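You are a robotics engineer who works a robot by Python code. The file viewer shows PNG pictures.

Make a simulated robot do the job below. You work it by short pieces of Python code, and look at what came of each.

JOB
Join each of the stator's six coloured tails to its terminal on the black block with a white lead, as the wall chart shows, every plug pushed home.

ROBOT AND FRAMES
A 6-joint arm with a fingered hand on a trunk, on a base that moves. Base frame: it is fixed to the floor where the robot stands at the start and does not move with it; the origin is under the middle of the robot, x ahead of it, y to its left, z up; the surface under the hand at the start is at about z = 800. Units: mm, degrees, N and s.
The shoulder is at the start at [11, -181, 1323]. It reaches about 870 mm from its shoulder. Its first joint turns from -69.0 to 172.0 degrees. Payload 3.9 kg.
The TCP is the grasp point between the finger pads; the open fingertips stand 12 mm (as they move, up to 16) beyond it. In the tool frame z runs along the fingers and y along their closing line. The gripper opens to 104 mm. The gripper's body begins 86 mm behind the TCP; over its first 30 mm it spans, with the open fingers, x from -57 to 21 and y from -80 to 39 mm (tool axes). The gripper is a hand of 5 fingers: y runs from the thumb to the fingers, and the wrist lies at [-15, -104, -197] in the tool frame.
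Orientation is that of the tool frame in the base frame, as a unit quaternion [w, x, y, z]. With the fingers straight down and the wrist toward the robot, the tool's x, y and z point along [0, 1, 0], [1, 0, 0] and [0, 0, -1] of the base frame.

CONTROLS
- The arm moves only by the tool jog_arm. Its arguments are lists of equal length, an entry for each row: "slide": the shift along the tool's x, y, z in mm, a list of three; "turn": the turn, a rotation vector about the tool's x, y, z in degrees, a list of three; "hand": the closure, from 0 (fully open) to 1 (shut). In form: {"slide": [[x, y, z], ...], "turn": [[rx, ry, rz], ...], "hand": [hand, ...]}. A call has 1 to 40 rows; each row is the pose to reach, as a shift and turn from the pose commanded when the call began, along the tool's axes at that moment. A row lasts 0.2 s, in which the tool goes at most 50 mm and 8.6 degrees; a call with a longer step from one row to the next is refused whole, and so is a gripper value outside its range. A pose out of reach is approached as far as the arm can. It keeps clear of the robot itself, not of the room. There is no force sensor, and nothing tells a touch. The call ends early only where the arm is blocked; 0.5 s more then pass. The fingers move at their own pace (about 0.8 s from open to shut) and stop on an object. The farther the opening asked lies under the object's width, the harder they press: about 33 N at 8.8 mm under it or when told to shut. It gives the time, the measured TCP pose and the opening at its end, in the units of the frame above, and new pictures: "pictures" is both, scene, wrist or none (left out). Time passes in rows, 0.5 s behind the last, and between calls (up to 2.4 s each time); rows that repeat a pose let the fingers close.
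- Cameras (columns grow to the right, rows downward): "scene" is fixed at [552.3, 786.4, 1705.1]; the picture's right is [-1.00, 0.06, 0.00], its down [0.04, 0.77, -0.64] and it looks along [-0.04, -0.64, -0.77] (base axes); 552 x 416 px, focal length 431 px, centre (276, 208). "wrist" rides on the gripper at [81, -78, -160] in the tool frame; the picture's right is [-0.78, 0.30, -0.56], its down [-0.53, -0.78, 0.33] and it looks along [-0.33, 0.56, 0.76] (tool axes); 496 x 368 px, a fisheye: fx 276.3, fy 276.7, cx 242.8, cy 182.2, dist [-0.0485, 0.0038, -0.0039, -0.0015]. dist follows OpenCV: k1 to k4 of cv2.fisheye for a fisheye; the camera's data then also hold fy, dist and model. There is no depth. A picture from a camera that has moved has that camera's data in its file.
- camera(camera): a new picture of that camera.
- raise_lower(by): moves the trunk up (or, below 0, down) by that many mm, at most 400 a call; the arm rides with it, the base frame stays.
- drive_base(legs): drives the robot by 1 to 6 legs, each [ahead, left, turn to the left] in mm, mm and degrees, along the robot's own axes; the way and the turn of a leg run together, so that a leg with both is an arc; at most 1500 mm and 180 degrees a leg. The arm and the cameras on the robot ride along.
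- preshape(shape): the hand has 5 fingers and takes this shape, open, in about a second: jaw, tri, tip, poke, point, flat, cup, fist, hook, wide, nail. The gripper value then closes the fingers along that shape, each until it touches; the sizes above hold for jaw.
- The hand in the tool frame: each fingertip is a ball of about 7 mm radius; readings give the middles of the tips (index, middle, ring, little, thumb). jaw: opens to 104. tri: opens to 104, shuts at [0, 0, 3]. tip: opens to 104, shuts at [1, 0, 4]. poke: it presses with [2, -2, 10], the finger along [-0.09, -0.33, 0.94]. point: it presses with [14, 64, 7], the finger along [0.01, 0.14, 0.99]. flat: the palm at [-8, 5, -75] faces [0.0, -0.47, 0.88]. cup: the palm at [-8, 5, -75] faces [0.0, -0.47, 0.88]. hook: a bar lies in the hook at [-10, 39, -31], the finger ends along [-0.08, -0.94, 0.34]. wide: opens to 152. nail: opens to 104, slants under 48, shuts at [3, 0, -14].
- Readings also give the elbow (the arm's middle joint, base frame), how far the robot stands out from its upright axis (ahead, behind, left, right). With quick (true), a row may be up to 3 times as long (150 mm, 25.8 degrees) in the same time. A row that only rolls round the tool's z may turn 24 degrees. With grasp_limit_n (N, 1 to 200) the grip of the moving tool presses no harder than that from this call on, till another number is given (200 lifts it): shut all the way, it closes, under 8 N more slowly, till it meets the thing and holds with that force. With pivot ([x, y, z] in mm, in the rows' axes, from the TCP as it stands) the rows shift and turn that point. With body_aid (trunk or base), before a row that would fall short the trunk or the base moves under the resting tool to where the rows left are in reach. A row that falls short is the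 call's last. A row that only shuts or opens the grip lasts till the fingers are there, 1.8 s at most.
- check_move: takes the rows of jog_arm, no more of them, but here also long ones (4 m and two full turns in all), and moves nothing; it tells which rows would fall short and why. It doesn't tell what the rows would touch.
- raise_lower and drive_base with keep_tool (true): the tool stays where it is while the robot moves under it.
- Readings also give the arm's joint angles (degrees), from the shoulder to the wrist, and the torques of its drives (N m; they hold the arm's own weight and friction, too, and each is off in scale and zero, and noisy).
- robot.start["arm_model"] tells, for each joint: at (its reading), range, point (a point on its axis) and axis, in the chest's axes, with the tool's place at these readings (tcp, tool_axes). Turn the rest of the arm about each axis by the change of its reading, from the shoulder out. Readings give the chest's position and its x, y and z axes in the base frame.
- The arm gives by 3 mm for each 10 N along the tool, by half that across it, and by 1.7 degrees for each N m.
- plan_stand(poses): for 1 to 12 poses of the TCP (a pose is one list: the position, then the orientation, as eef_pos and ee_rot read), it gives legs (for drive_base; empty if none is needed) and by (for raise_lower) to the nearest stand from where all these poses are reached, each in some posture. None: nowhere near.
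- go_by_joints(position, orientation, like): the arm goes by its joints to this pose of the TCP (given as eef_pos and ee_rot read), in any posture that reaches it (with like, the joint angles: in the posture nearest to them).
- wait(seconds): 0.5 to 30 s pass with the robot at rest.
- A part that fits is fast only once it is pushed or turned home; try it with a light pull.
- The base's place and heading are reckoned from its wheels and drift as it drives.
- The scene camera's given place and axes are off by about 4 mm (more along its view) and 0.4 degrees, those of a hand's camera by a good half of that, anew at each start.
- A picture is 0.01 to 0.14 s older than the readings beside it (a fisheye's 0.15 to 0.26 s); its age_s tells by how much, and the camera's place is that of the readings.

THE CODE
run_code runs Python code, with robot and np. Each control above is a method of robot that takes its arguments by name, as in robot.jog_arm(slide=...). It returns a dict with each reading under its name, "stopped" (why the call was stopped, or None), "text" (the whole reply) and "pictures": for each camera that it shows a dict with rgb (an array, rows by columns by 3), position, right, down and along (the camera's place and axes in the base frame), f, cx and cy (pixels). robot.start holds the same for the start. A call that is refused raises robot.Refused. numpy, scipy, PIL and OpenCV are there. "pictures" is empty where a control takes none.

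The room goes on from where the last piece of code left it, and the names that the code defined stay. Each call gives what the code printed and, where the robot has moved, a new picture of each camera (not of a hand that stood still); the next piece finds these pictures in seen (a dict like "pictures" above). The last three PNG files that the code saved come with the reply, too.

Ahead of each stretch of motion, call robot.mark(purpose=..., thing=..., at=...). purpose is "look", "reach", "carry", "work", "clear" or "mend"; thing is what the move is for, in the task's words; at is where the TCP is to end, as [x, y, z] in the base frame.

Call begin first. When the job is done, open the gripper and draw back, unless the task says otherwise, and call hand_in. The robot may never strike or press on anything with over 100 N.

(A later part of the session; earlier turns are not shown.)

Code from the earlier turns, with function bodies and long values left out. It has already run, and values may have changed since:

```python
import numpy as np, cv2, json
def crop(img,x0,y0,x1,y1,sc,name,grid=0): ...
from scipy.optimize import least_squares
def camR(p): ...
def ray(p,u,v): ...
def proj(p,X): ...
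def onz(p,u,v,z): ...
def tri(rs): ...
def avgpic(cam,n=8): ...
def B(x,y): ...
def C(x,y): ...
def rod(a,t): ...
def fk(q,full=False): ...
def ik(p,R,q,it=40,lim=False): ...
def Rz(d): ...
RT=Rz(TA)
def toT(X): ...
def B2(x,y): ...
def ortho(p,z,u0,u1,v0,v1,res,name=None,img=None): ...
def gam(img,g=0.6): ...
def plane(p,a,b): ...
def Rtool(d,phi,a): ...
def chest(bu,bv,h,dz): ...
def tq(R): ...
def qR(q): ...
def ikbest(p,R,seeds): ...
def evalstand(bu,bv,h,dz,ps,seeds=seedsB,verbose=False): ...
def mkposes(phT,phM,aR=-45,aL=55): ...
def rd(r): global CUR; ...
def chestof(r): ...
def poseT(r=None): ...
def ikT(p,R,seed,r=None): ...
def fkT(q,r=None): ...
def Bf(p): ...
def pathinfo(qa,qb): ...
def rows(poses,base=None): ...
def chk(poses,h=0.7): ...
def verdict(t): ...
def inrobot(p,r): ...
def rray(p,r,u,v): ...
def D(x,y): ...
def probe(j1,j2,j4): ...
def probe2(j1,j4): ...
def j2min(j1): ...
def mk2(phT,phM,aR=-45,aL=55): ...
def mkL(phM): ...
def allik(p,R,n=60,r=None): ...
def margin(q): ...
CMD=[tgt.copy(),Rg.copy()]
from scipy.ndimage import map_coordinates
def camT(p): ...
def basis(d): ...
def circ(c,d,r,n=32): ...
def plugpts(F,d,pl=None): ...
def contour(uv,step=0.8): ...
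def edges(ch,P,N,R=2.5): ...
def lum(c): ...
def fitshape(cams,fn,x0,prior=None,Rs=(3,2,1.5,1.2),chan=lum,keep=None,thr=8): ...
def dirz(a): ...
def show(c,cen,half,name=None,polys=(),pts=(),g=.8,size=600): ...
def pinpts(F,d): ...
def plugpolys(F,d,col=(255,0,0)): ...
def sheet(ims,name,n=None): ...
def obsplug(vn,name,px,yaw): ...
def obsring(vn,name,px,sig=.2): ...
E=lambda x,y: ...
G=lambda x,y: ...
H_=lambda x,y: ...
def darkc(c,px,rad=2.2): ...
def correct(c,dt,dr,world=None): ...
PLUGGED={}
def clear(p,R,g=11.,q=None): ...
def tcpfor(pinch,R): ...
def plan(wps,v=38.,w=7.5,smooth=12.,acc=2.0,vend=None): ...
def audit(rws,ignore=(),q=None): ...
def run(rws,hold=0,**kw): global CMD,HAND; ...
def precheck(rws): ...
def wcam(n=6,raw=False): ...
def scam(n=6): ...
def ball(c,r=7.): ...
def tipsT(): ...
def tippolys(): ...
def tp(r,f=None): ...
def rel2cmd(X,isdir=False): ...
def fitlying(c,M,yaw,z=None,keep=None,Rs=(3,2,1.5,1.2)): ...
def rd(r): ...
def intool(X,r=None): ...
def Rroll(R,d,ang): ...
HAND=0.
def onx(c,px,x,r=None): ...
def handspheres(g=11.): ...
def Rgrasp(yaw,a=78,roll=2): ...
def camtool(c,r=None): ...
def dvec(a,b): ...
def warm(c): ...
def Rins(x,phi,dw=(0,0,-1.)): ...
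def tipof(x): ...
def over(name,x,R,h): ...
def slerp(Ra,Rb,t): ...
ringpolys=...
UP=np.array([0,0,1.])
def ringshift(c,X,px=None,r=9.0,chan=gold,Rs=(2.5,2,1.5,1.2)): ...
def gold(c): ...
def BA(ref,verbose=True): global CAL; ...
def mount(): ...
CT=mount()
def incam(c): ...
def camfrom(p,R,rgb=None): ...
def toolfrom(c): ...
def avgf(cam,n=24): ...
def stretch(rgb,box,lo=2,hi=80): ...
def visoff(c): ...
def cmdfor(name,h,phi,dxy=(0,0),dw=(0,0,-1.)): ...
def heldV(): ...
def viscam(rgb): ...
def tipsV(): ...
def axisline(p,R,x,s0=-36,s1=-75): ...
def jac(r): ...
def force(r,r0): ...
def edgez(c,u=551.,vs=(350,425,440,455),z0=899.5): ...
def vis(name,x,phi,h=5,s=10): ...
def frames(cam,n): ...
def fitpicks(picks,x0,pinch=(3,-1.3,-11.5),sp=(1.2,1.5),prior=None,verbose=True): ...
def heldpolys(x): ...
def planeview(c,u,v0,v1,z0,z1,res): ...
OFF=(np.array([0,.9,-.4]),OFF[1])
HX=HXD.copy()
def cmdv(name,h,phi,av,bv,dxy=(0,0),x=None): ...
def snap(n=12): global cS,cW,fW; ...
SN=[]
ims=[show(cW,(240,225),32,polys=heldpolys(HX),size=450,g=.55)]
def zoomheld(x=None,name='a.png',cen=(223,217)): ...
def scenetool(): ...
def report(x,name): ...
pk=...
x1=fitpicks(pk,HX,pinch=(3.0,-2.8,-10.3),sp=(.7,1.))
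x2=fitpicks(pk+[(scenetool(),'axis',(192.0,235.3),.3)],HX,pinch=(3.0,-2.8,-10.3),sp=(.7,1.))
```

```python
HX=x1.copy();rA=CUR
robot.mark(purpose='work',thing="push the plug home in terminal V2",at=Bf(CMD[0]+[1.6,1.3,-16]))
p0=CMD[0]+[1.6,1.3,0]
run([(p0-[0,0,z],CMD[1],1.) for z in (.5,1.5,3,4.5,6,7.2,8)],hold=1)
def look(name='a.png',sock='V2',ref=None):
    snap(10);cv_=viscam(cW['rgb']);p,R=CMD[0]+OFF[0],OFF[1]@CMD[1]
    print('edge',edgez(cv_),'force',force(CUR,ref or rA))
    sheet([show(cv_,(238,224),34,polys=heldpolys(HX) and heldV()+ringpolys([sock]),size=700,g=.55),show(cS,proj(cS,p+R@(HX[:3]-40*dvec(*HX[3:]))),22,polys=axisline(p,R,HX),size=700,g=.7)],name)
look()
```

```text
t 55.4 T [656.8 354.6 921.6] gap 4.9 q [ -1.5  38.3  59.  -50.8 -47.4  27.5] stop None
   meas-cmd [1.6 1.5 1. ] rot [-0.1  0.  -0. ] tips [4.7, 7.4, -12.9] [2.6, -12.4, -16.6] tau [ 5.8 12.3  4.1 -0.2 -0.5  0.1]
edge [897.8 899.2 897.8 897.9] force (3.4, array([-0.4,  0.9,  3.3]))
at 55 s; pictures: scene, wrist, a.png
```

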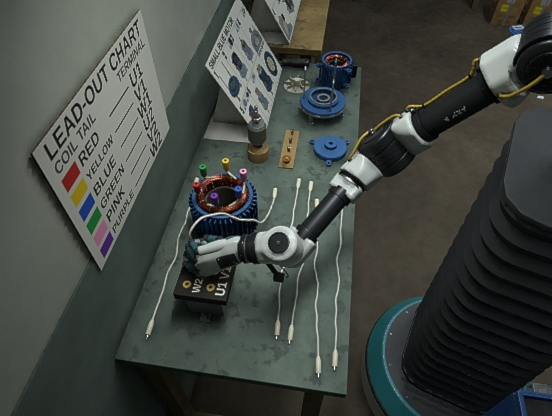

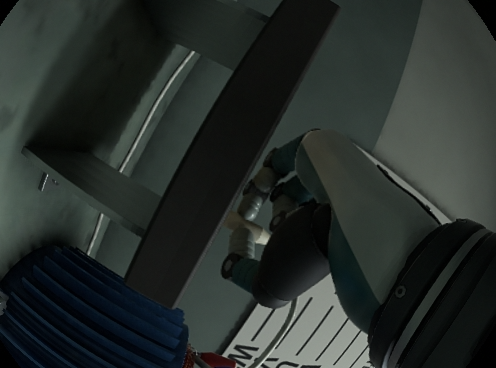

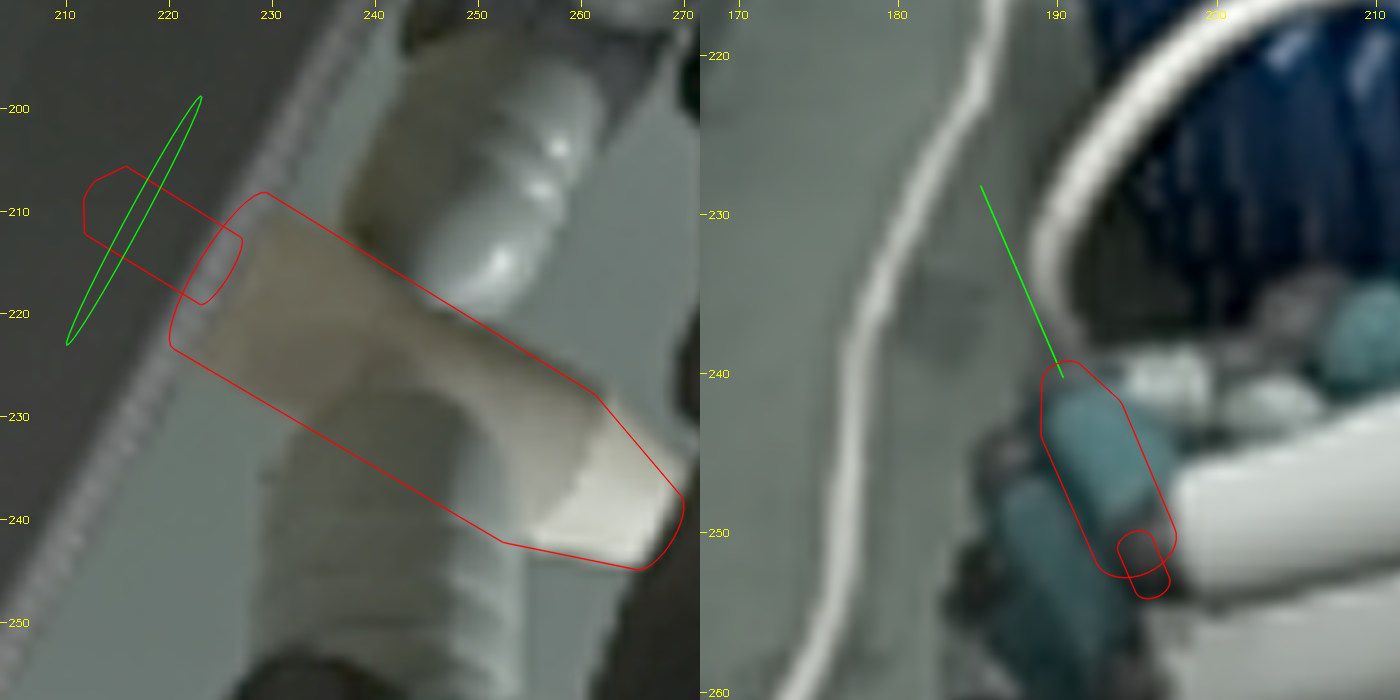

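```python
p0=CMD[0].copy();run([(p0-[0,0,z],CMD[1],1.) for z in (1,2,3,4)],hold=2);look()
```

```text
t 56.8 T [656.  352.7 919.7] gap 4.7 q [ -1.2  38.1  58.1 -51.6 -47.   28.2] stop None
   meas-cmd [ 0.8 -0.5  3.1] rot [-0.1 -0.2 -0.1] tips [6.2, 8.3, -12.1] [2.6, -12.4, -16.6] tau [ 4.6 10.9  3.4  0.4 -0.4  0.1]
edge [896.4 897.7 896.4 896.3] force (6.2, array([0.1, 1.5, 5.9]))
at 57 s; pictures: scene, wrist, a.png
```

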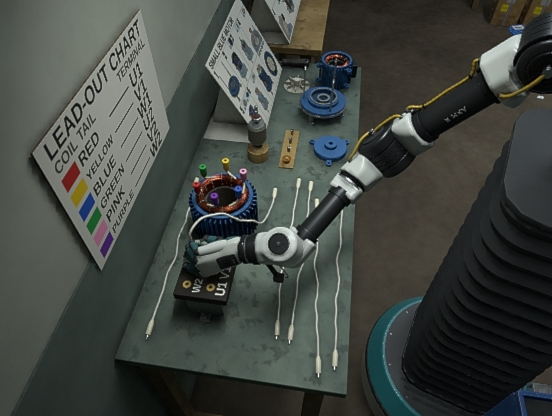

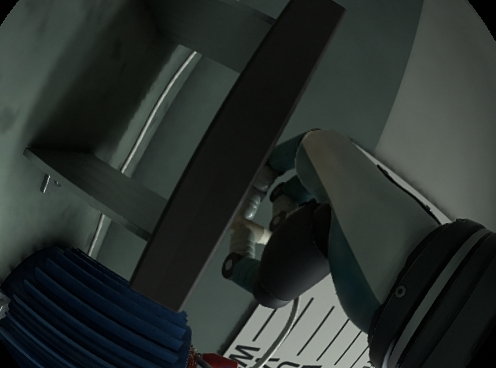

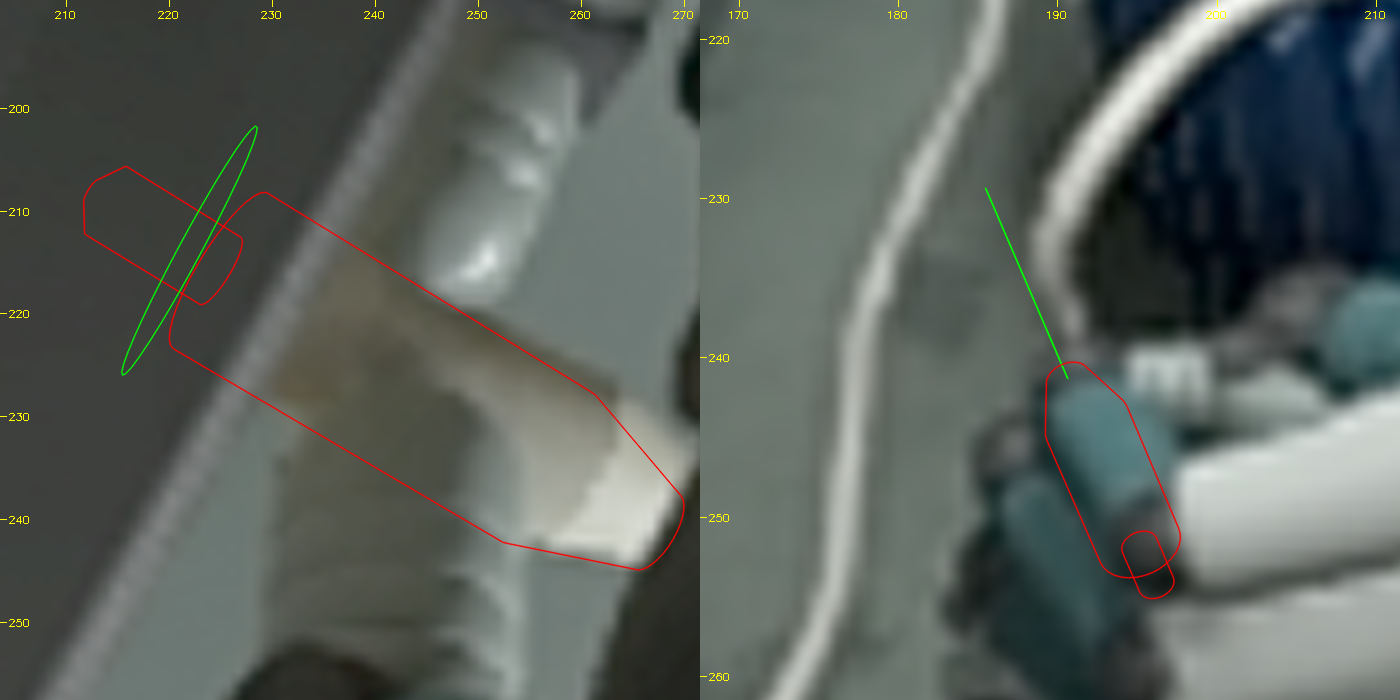

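```python
p0=CMD[0].copy();run([(p0+np.array([-1.5,0.5,-5])*t,CMD[1],1.) for t in (.2,.4,.6,.8,1)],hold=2);look()
```

```text
t 58.3 T [655.2 355.3 915.1] gap 4.3 q [ -0.7  37.7  57.  -52.8 -46.5  29.1] stop None
   meas-cmd [1.4 1.7 3.5] rot [ 0.  -0.3 -0. ] tips [6.2, 8.3, -12.1] [2.6, -12.4, -16.6] tau [2.8 7.9 2.3 1.2 0.2 0.3]
edge [894.4 894.3 894.3 894.3] force (11.5, array([ 0.6,  1.3, 11.1]))
at 58 s; pictures: scene, wrist, a.png
```

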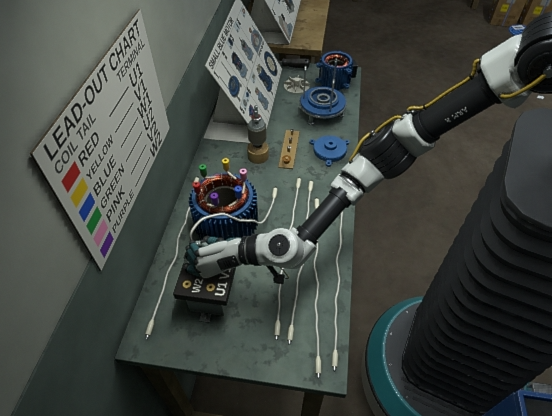

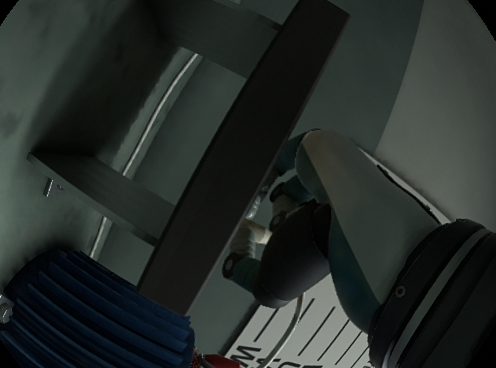

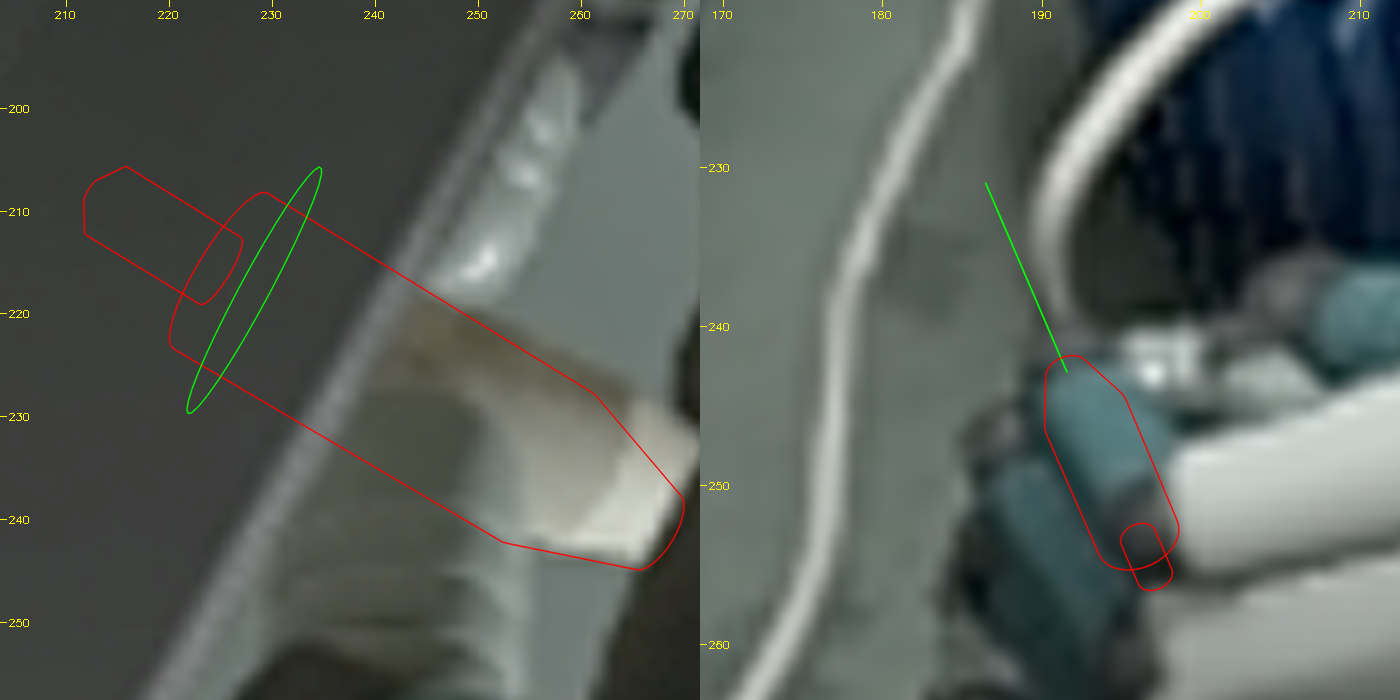

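```python
p0=CMD[0].copy();run([(p0+np.array([-1.,0.5,-6])*t,CMD[1],1.) for t in (.17,.33,.5,.67,.83,1)],hold=2)
def edgez(c,u=551.,vs=(350,425,440,455),z0=899.5,lo=12):
    ch=lum(c);out=[]
    for v in vs:
        uu=u+(v-400)*0.0138;zs=np.arange(z0-lo,z0+3,.05);uv=proj(c,np.c_[np.full_like(zs,uu),np.full_like(zs,v),zs])
        if uv.min()<2: out.append(np.nan);continue
        val=map_coordinates(ch,[uv[:,1],uv[:,0]],order=1);g=(val[8:]-val[:-8]);g[np.argmax(g>.35*g.max())+25:]=0;out.append(zs[4+g.argmax()])
    return np.array(out)
look()
sheet([show(sn['s'],(205,232),26,size=500,g=.7) for sn in (SN[-5],SN[-3],SN[-2],SN[-1])],'b.png')
```

```text
t 60.0 T [654.6 355.  913. ] gap 4.3 q [ -0.3  37.1  56.  -54.  -46.2  29.8] stop None
   meas-cmd [1.9 0.9 7.4] rot [-0.1 -0.3  0.1] tips [5.1, 7.8, -13.1] [4.3, -12.1, -14.9] tau [2.3 6.8 2.5 1.1 0.2 0.3]
edge [892.9 893.2 893.2 893.3] force (12.1, array([ 3.2,  1.3, 11.1]))
at 60 s; pictures: scene, wrist, a.png, b.png
```

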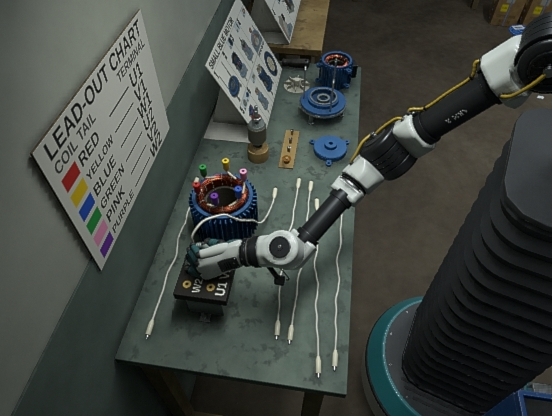

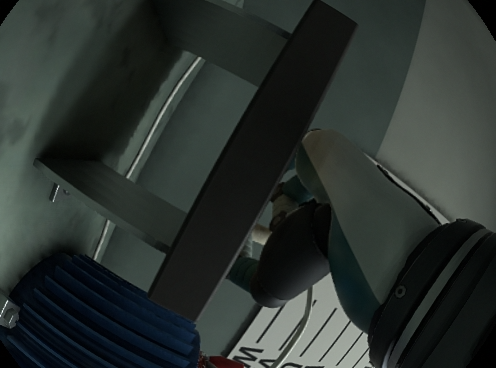

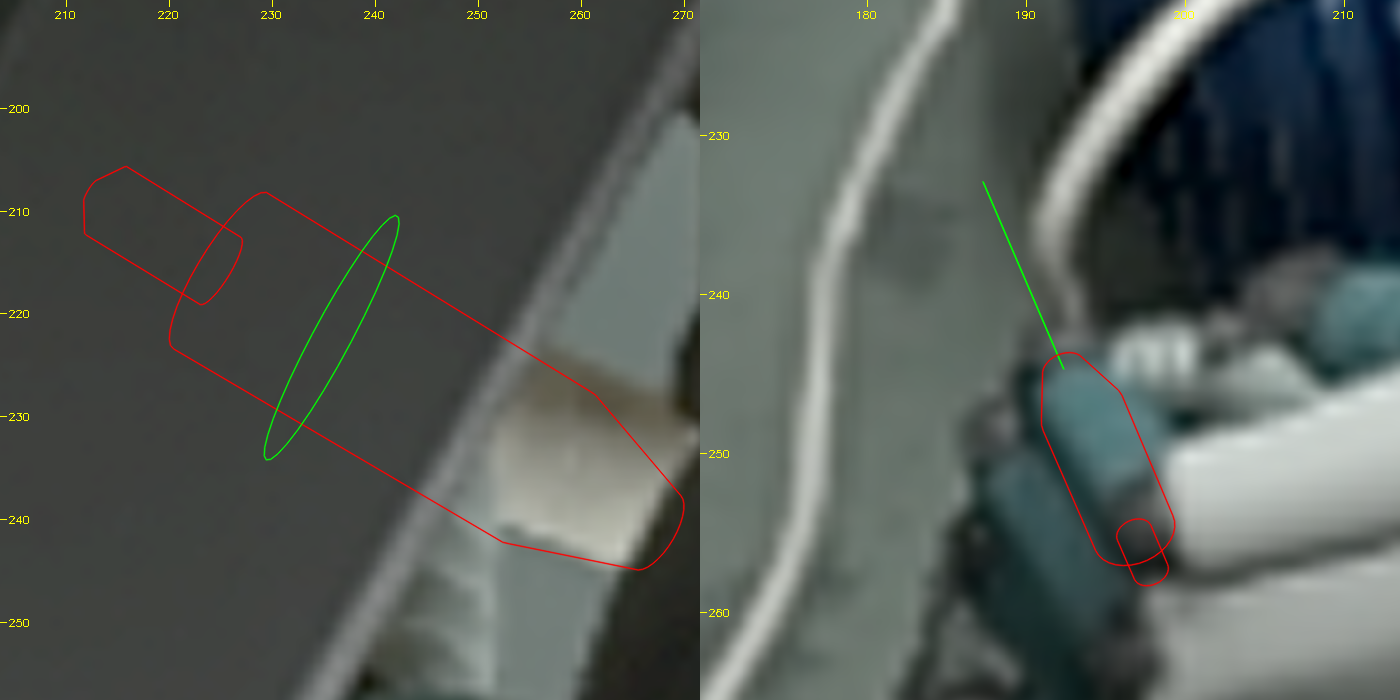

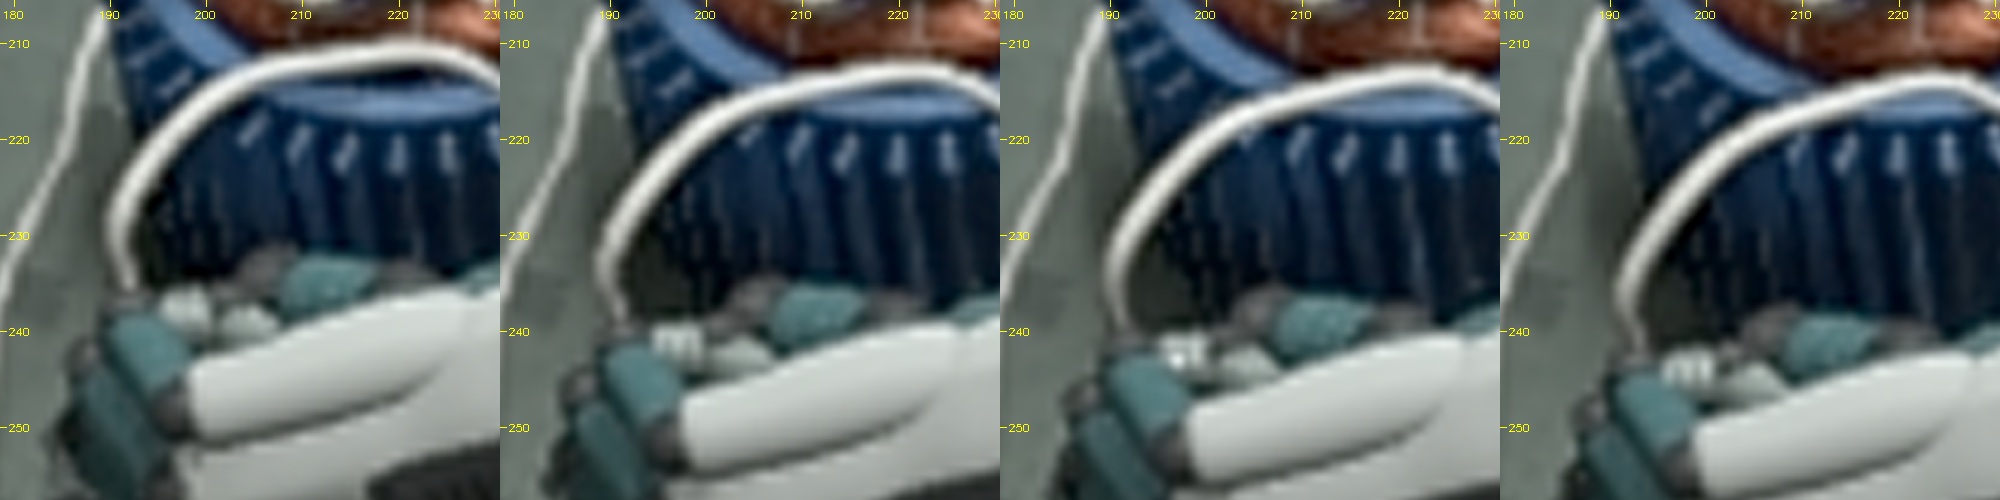

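```python
p0=CMD[0].copy();run([(p0,CMD[1],1.)]*2+[(p0+np.array([-.5,0,-5])*t,CMD[1],1.) for t in (.2,.4,.6,.8,1)],hold=2,grasp_limit_n=30)
look()
sheet([show(sn['s'],(205,232),26,size=500,g=.7) for sn in SN[-2:]]+[show(sn['w'],(280,260),60,size=500,g=.55) for sn in SN[-2:]],'b.png')
```

```text
t 61.9 T [653.2 353.9 906.4] gap 3.6 q [  0.2  36.7  54.4 -55.3 -45.5  31.1] stop None
   meas-cmd [ 0.9 -0.2  5.8] rot [ 0.  -0.3 -0. ] tips [4.1, 8.0, -12.8] [4.3, -12.1, -14.9] tau [2.2 6.7 2.3 1.3 0.8 0.4]
edge [893.1 893.2 893.2 893.2] force (13.7, array([ 0.6,  0.1, 13.5]))
at 62 s; pictures: scene, wrist, a.png, b.png
```

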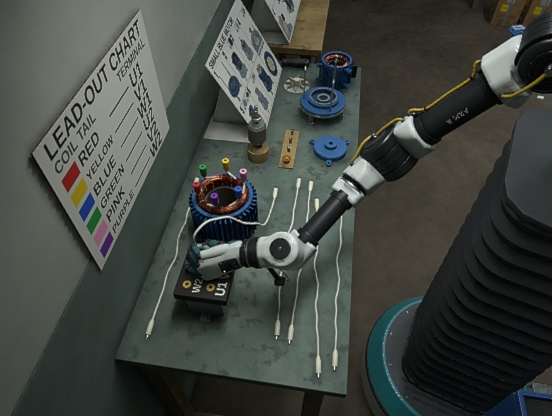

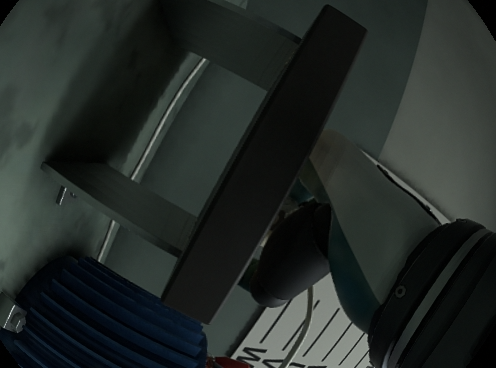

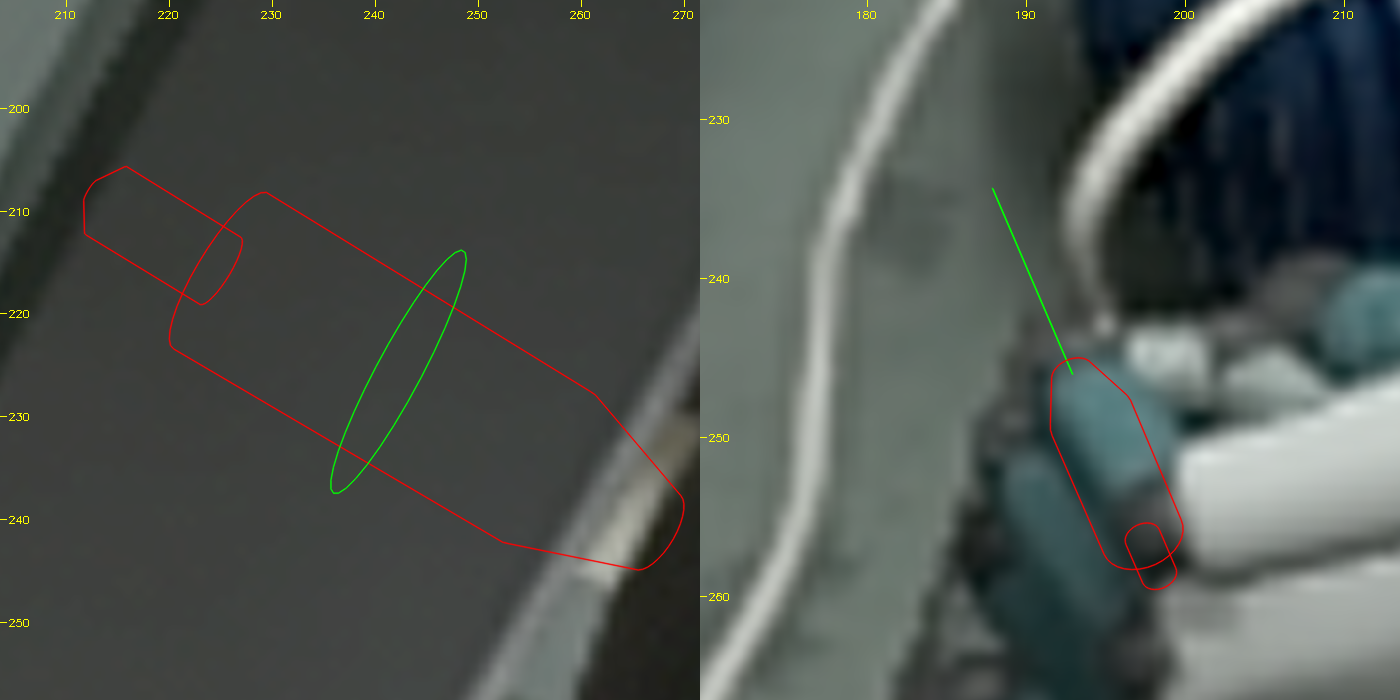

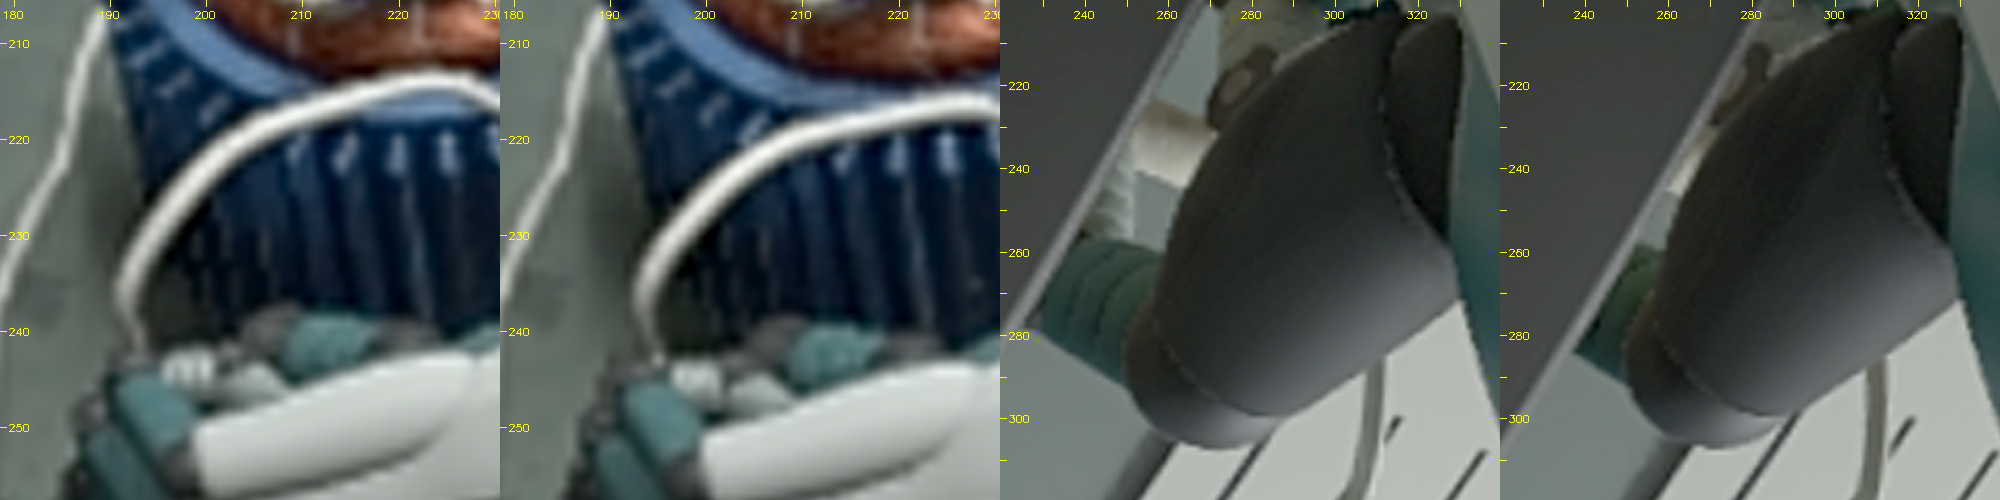

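```python
p0=CMD[0].copy();run([(p0+np.array([0,0,-3])*t,CMD[1],1.) for t in (.33,.67,1)],hold=1)
snap(8);print('edge',edgez(viscam(cW['rgb'])),'force',force(CUR,rA))
sheet([show(sn['s'],(205,232),26,size=500,g=.7) for sn in SN[-2:]]+[show(sn['w'],(290,300),66,size=500,g=.55) for sn in SN[-2:]],'b.png')
```

```text
t 63.0 T [652.9 354.4 906.3] gap 3.4 q [  0.5  36.6  53.8 -56.1 -45.3  31.7] stop None
   meas-cmd [0.7 0.2 8.7] rot [ 0.1 -0.4 -0.1] tips [4.1, 8.0, -12.8] [2.7, -12.1, -15.0] tau [1.6 3.3 1.7 1.5 1.3 0.5]
edge [891.1 891.2 891.2 891. ] force (17.2, array([ 3.2, -1.1, 16.6]))
at 63 s; pictures: scene, wrist, b.png
```

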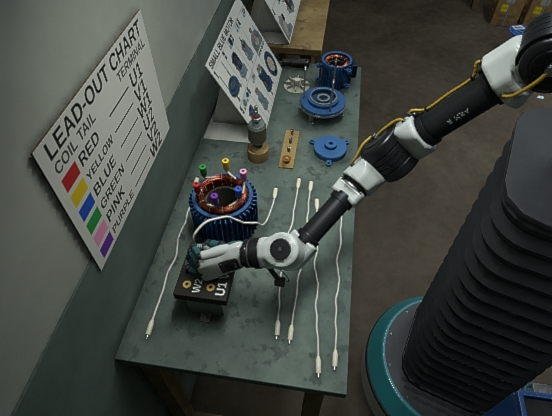

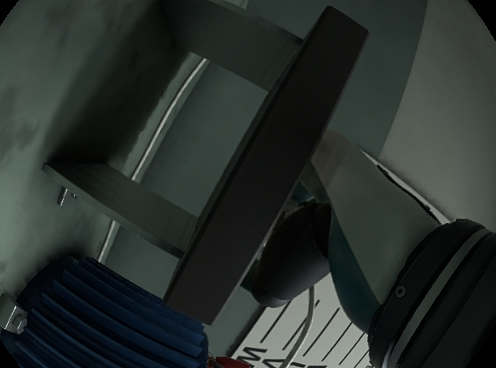

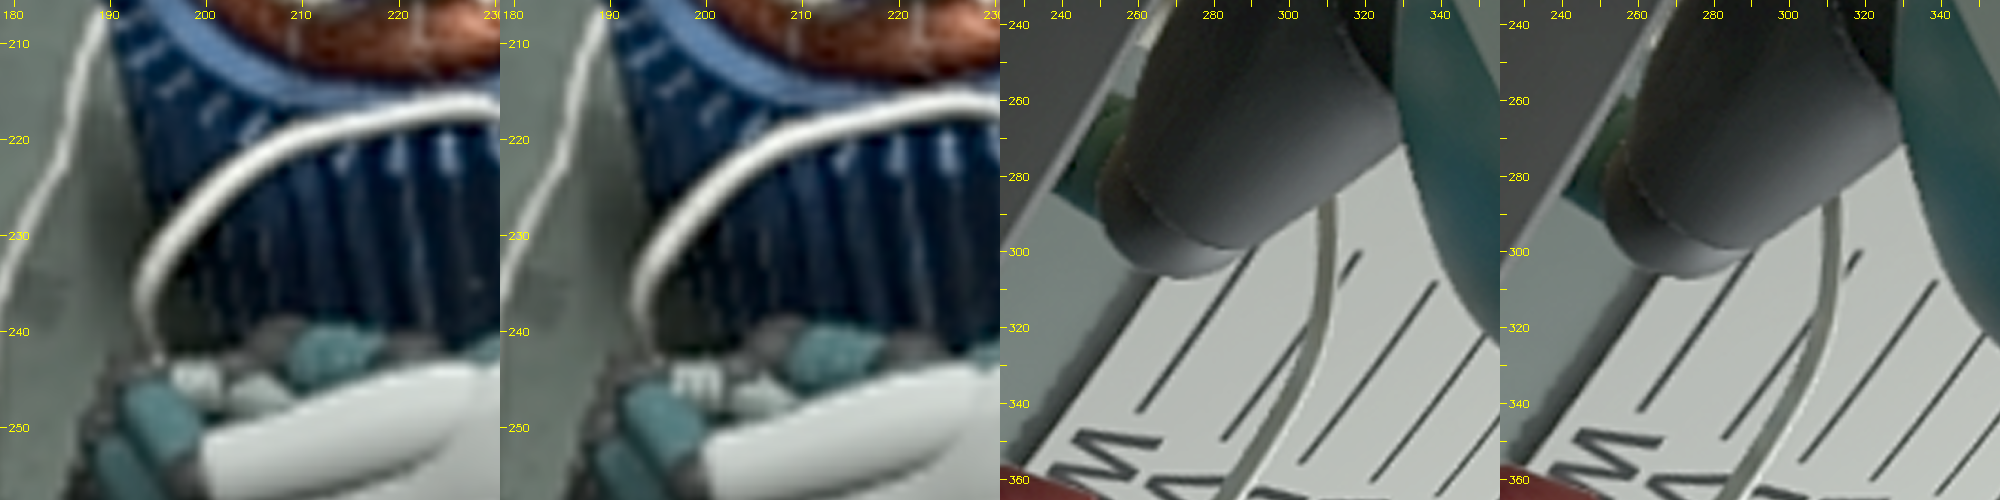

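```python
robot.mark(purpose='work',thing="light pull on the plug in terminal V2",at=Bf(CMD[0]+[0,0,13]))
p0=CMD[0].copy();run([(p0+np.array([.5,0,13])*t,CMD[1],1.) for t in (.25,.55,.8,1)],hold=1)
snap(8);print('edge',edgez(viscam(cW['rgb']),z0=902),'force',force(CUR,rA))
sheet([show(sn['s'],(205,232),26,size=500,g=.7) for sn in SN[-2:]]+[show(sn['w'],(280,280),66,size=500,g=.55) for sn in SN[-2:]],'b.png')
```

```text
t 64.1 T [653.4 353.6 906.9] gap 2.8 q [ -0.6  37.   56.3 -53.7 -46.4  29.8] stop None
   meas-cmd [ 0.6 -0.5 -3.7] rot [-0.1  0.2 -0. ] tips [4.1, 8.0, -12.8] [5.0, -10.9, -14.9] tau [ 8.1 15.8  6.8 -1.3 -1.1 -0.2]
edge [901.9 902.1 902.1 902.1] force (-4.2, array([ 2.1,  0.4, -4.8]))
at 64 s; pictures: scene, wrist, b.png
```

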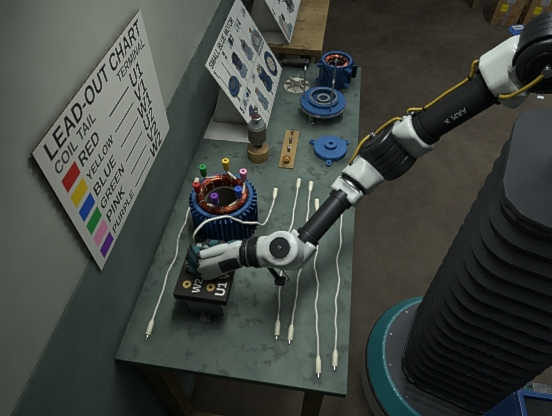

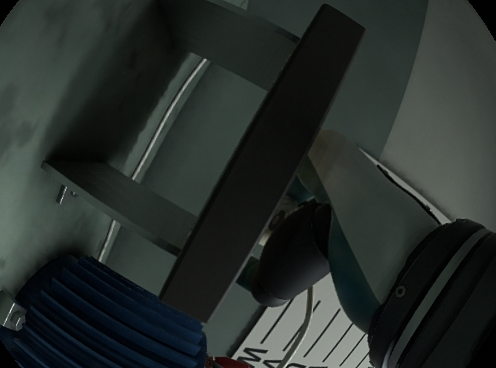

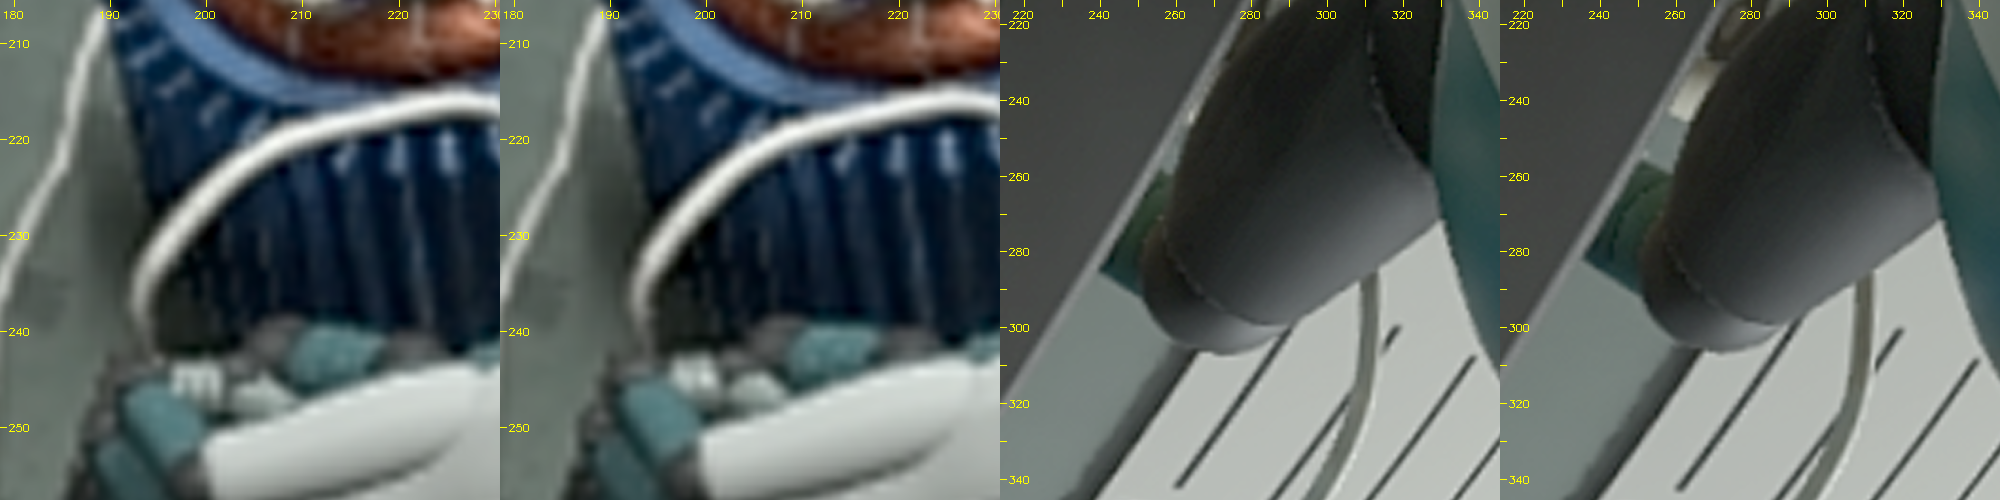

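```python
PLUGGED['V2']=1
def backdir(R): z=R[:,2].copy();z[2]=0;return -z/np.linalg.norm(z)
bd=backdir(CMD[1]);p0=CMD[0].copy();R0=CMD[1].copy()
robot.mark(purpose='clear',thing="plug in terminal V2",at=Bf(p0+bd*55+[0,0,55]))
rw=[(p0-[0,0,1.5],R0,.77),(p0-[0,0,1.5],R0,.77)]
hand_=HAND;HAND=.77;rw+=plan([(p0+bd*12+[0,0,8],R0,.77),(p0+bd*32+[0,0,22],R0,.77),(p0+bd*55+[0,0,55],R0,.77)],v=18,smooth=4);HAND=hand_
audit(rw);run(rw,hold=1)
snap(12);cv_=viscam(cW['rgb'])
def seat(name,gap=0): return plugpolys(CAL['pts'][name]+[0,0,gap],-UP)[:1]
sheet([show(cv_,proj(cv_,CAL['pts']['V2']+[0,0,15]),40,polys=ringpolys(['V2']),size=750,g=.55),show(cS,proj(cS,CAL['pts']['V2']+[0,0,15]),25,polys=seat('V2'),size=750,g=.7)],'a.png')
```

```text
9 rows; joint margins [ 62.   35.   30.7 110.1  56.  141.9] end q [ -4.   36.5  75.9 -44.5 -59.   15.5] | near: {'p_V2': (1.5, 'row1', 's31'), 'block': (2.5, 'row1', 's6')}
t 66.3 T [608.6 386.7 965.3] gap 24.2 q [ -4.2  36.5  76.5 -44.4 -59.4  15.2] stop None
   meas-cmd [ 0.2  0.  -0.3] rot [-0.1  0.  -0. ] tips [2.1, 19.1, -13.6] [1.7, -20.0, -14.7] tau [ 7.5 13.2  6.4 -0.9 -0.5 -0. ]
at 66 s; pictures: scene, wrist, a.png
```

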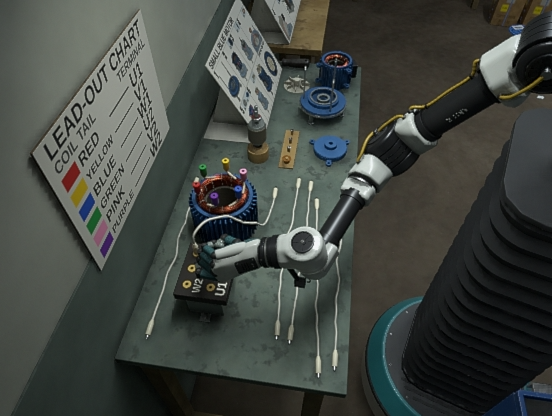

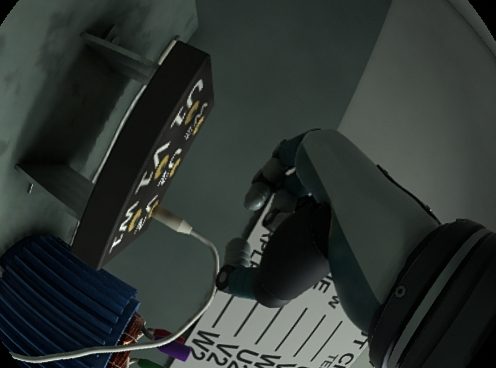

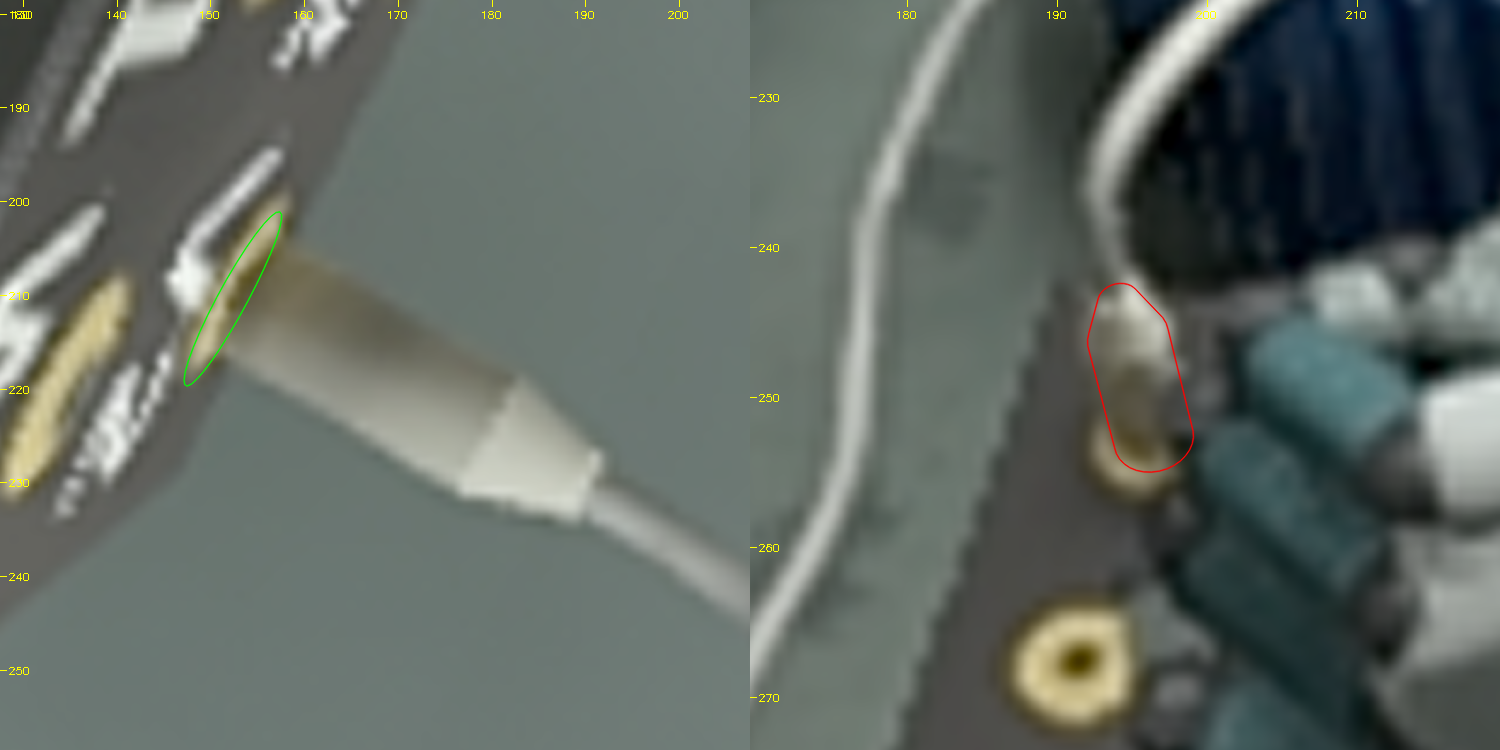

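```python
def pnp(c,obs,sig=(1.,1.,1.,.15,.15,.15),verbose=True):
    cen=c['position']+150*c['along']
    f=lambda x:correct(c,np.zeros(3),np.zeros(3),(x[:3],x[3:],cen))
    so=least_squares(lambda x:np.concatenate([(proj(f(x),X)-uv)/sg for X,uv,sg in obs]+[x/np.array(sig)]),np.zeros(6),loss='soft_l1',f_scale=1.5)
    if verbose:
        with np.printoptions(precision=2): print('pnp',so.x,'res',np.round(so.fun[:-6],1))
    return f(so.x)
def ringpnp(c,names,minn=25):
    for Rs in ((4,3,2,1.5),(2,1.5,1.2)):
        obs=[]
        for k in names:
            uv=proj(c,CAL['pts'][k])
            if not(8<uv[0]<488 and 8<uv[1]<360): continue
            try: uv2,rr,rms,n=ringshift(c,CAL['pts'][k],r=8.3,Rs=Rs)
            except Exception as e: continue
            if n>=minn and abs(rr-8.3)<.6: obs.append((CAL['pts'][k],uv2,.25))
        c0=c if Rs[0]==4 else c0
        c=pnp(c0,obs,verbose=Rs[0]!=4)
    return c
def standfit(c,name,lean=True):
    P=CAL['pts'][name]
    def fn(x): 
        d=np.array([0,0,-1.])+np.radians(x[2])*side;d/=np.linalg.norm(d);return plugpts(P+[0,0,x[0]]+x[1]*side,d)
    side=np.cross(UP,P-c['position']);side/=np.linalg.norm(side)
    x=fitshape([c],fn,[.5,0,0],chan=warm,keep=lambda c,P_,X,x:(X[:,2]>P[2]+x[0]+5)*1.,Rs=(2.5,2,1.5),thr=4)
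    print(name,'gap, side, lean',np.round(x,2),round(fitshape.rms,2),fitshape.n);return fn(x)
cp_=ringpnp(cv_,['U1','V1','W1','W2','U2'])
X=standfit(cp_,'V2')
sheet([show(cp_,proj(cp_,CAL['pts']['V2']+[0,0,2]),14,size=600,g=.6),show(cp_,proj(cp_,CAL['pts']['V2']+[0,0,18]),30,polys=[(X,(255,0,0))]+ringpolys(['V2']),size=600,g=.6)],'a.png')
print(visoff(cp_)[0])
for n_ in ('L2','L3','L4','L5'): fitlying(cS,CAL['pts'][n_],91)
ortho(correct(cS,np.zeros(3),np.zeros(3)) | dict(position=RT@cS['position'],right=RT@cS['right'],down=RT@cS['down'],along=RT@cS['along']),805.,260.,790.,-60.,620.,0.6,'b.png');
```

```text
pnp [-1.41 -0.79  0.12 -0.01 -0.03 -0.07] res [ 0.2 -0.7 -0.4  0.2  0.  -0.1  0.3  0.1 -0.1  0.9]
V2 gap, side, lean [ 1.8 -0.6 -0.2] 0.35 [88]
[-1.5  0.1 -0.3]
lying [442.8 471.5  93.3] 0.38 [36]
lying [412.2 477.4  89.5] 0.28 [38]
lying [346.9 539.2  95.8] 0.41 [45]
lying [313.2 521.3  90.4] 0.36 [39]
at 66 s; pictures: a.png, b.png
```

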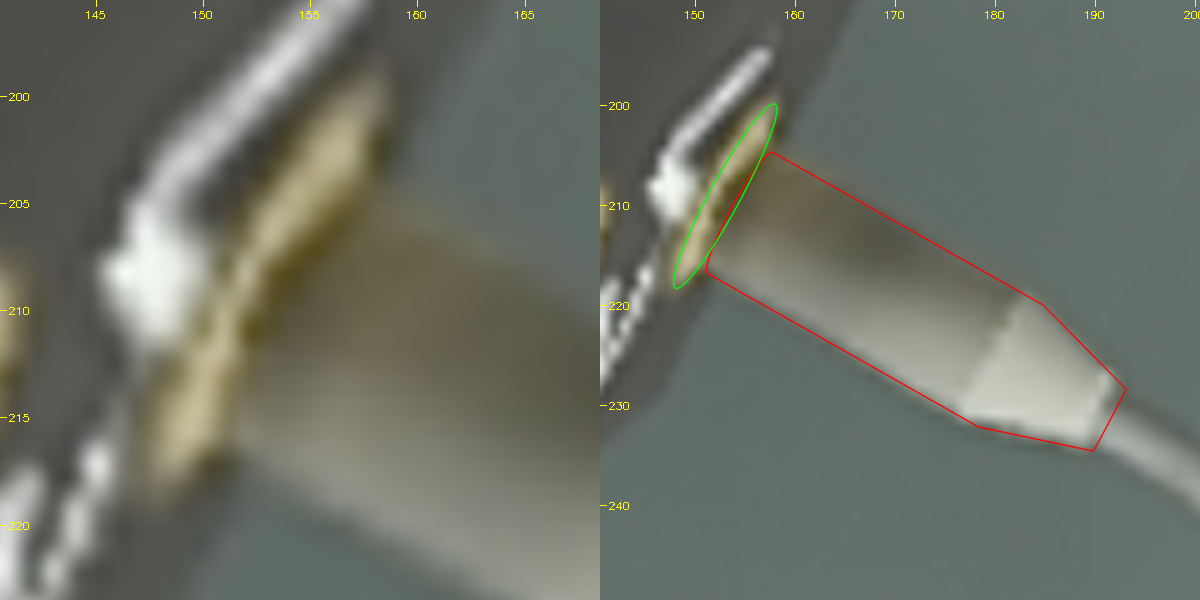

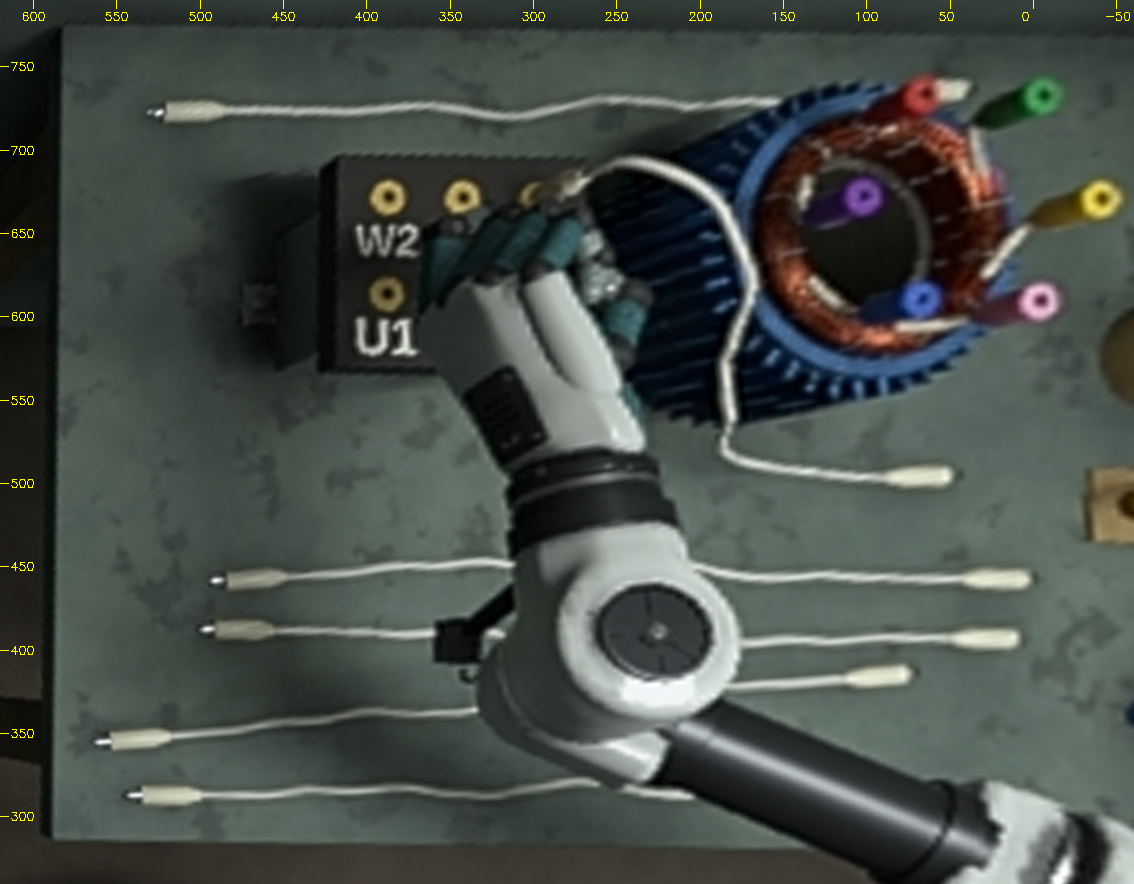

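```python
OFF=(np.array([-.7,.6,-.4]),np.eye(3))
GP=np.array([3.3,-2.4,-12.2])
def cmdgrip(name,h,phi,av=78,bv=0):
    R=Rins(np.r_[0,0,0,av,bv],phi);return CAL['pts'][name]+[0,0,h]-R@GP-OFF[0],R
pg,Rg=cmdgrip('V2',21.5,55)
robot.mark(purpose='work',thing="push the plug home in terminal V2",at=Bf(pg))
rw=plan([(pg+backdir(Rg)*18+[0,0,6],Rg,.77),(pg,Rg,.77)],v=18,smooth=4);audit(rw,ignore=('p_V2',));run(rw+[(pg,Rg,1.)],hold=1,grasp_limit_n=30)
rA=CUR;snap(8)
p0=CMD[0].copy();run([(p0-[0,0,z],CMD[1],1.) for z in (2,4.5,7,9.5,11.5,13)],hold=1)
snap(8);print('edge',edgez(viscam(cW['rgb'])),'force',force(CUR,rA))
sheet([show(sn['w'],(255,228),36,size=600,g=.55) for sn in SN[-2:]]+[show(sn['s'],(205,232),26,size=600,g=.7) for sn in SN[-2:]],'a.png',2)
```

```text
6 rows; joint margins [ 62.3  34.6  30.4 103.7  57.5 135.1] end q [ -1.3  37.4  55.4 -60.3 -47.1  36.9] | near: {'block': (17.8, 'row5', 's6')}
t 69.5 T [652.5 352.  923.2] gap 4.1 q [ -2.1  37.7  57.3 -58.8 -48.1  35.6] stop None
   meas-cmd [-0.6 -1.2  0. ] rot [0.2 0.2 0. ] tips [4.7, 9.5, -12.8] [3.0, -11.1, -16.3] tau [ 7.  14.1  5.4 -0.4 -0.6  0. ]
t 71.1 T [653.3 353.9 920.9] gap 4.1 q [ -0.5  37.2  54.1 -61.5 -46.9  38. ] stop None
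   meas-cmd [ 0.2  0.7 10.7] rot [ 0.3 -0.5 -0.1] tips [4.7, 9.5, -12.8] [0.0, -11.1, -15.5] tau [0.7 4.  1.6 1.9 1.5 0.6]
edge [888.4 888.  887.9 887.9] force (17.6, array([ 2.2, -0.6, 17.3]))
at 71 s; pictures: scene, wrist, a.png
```

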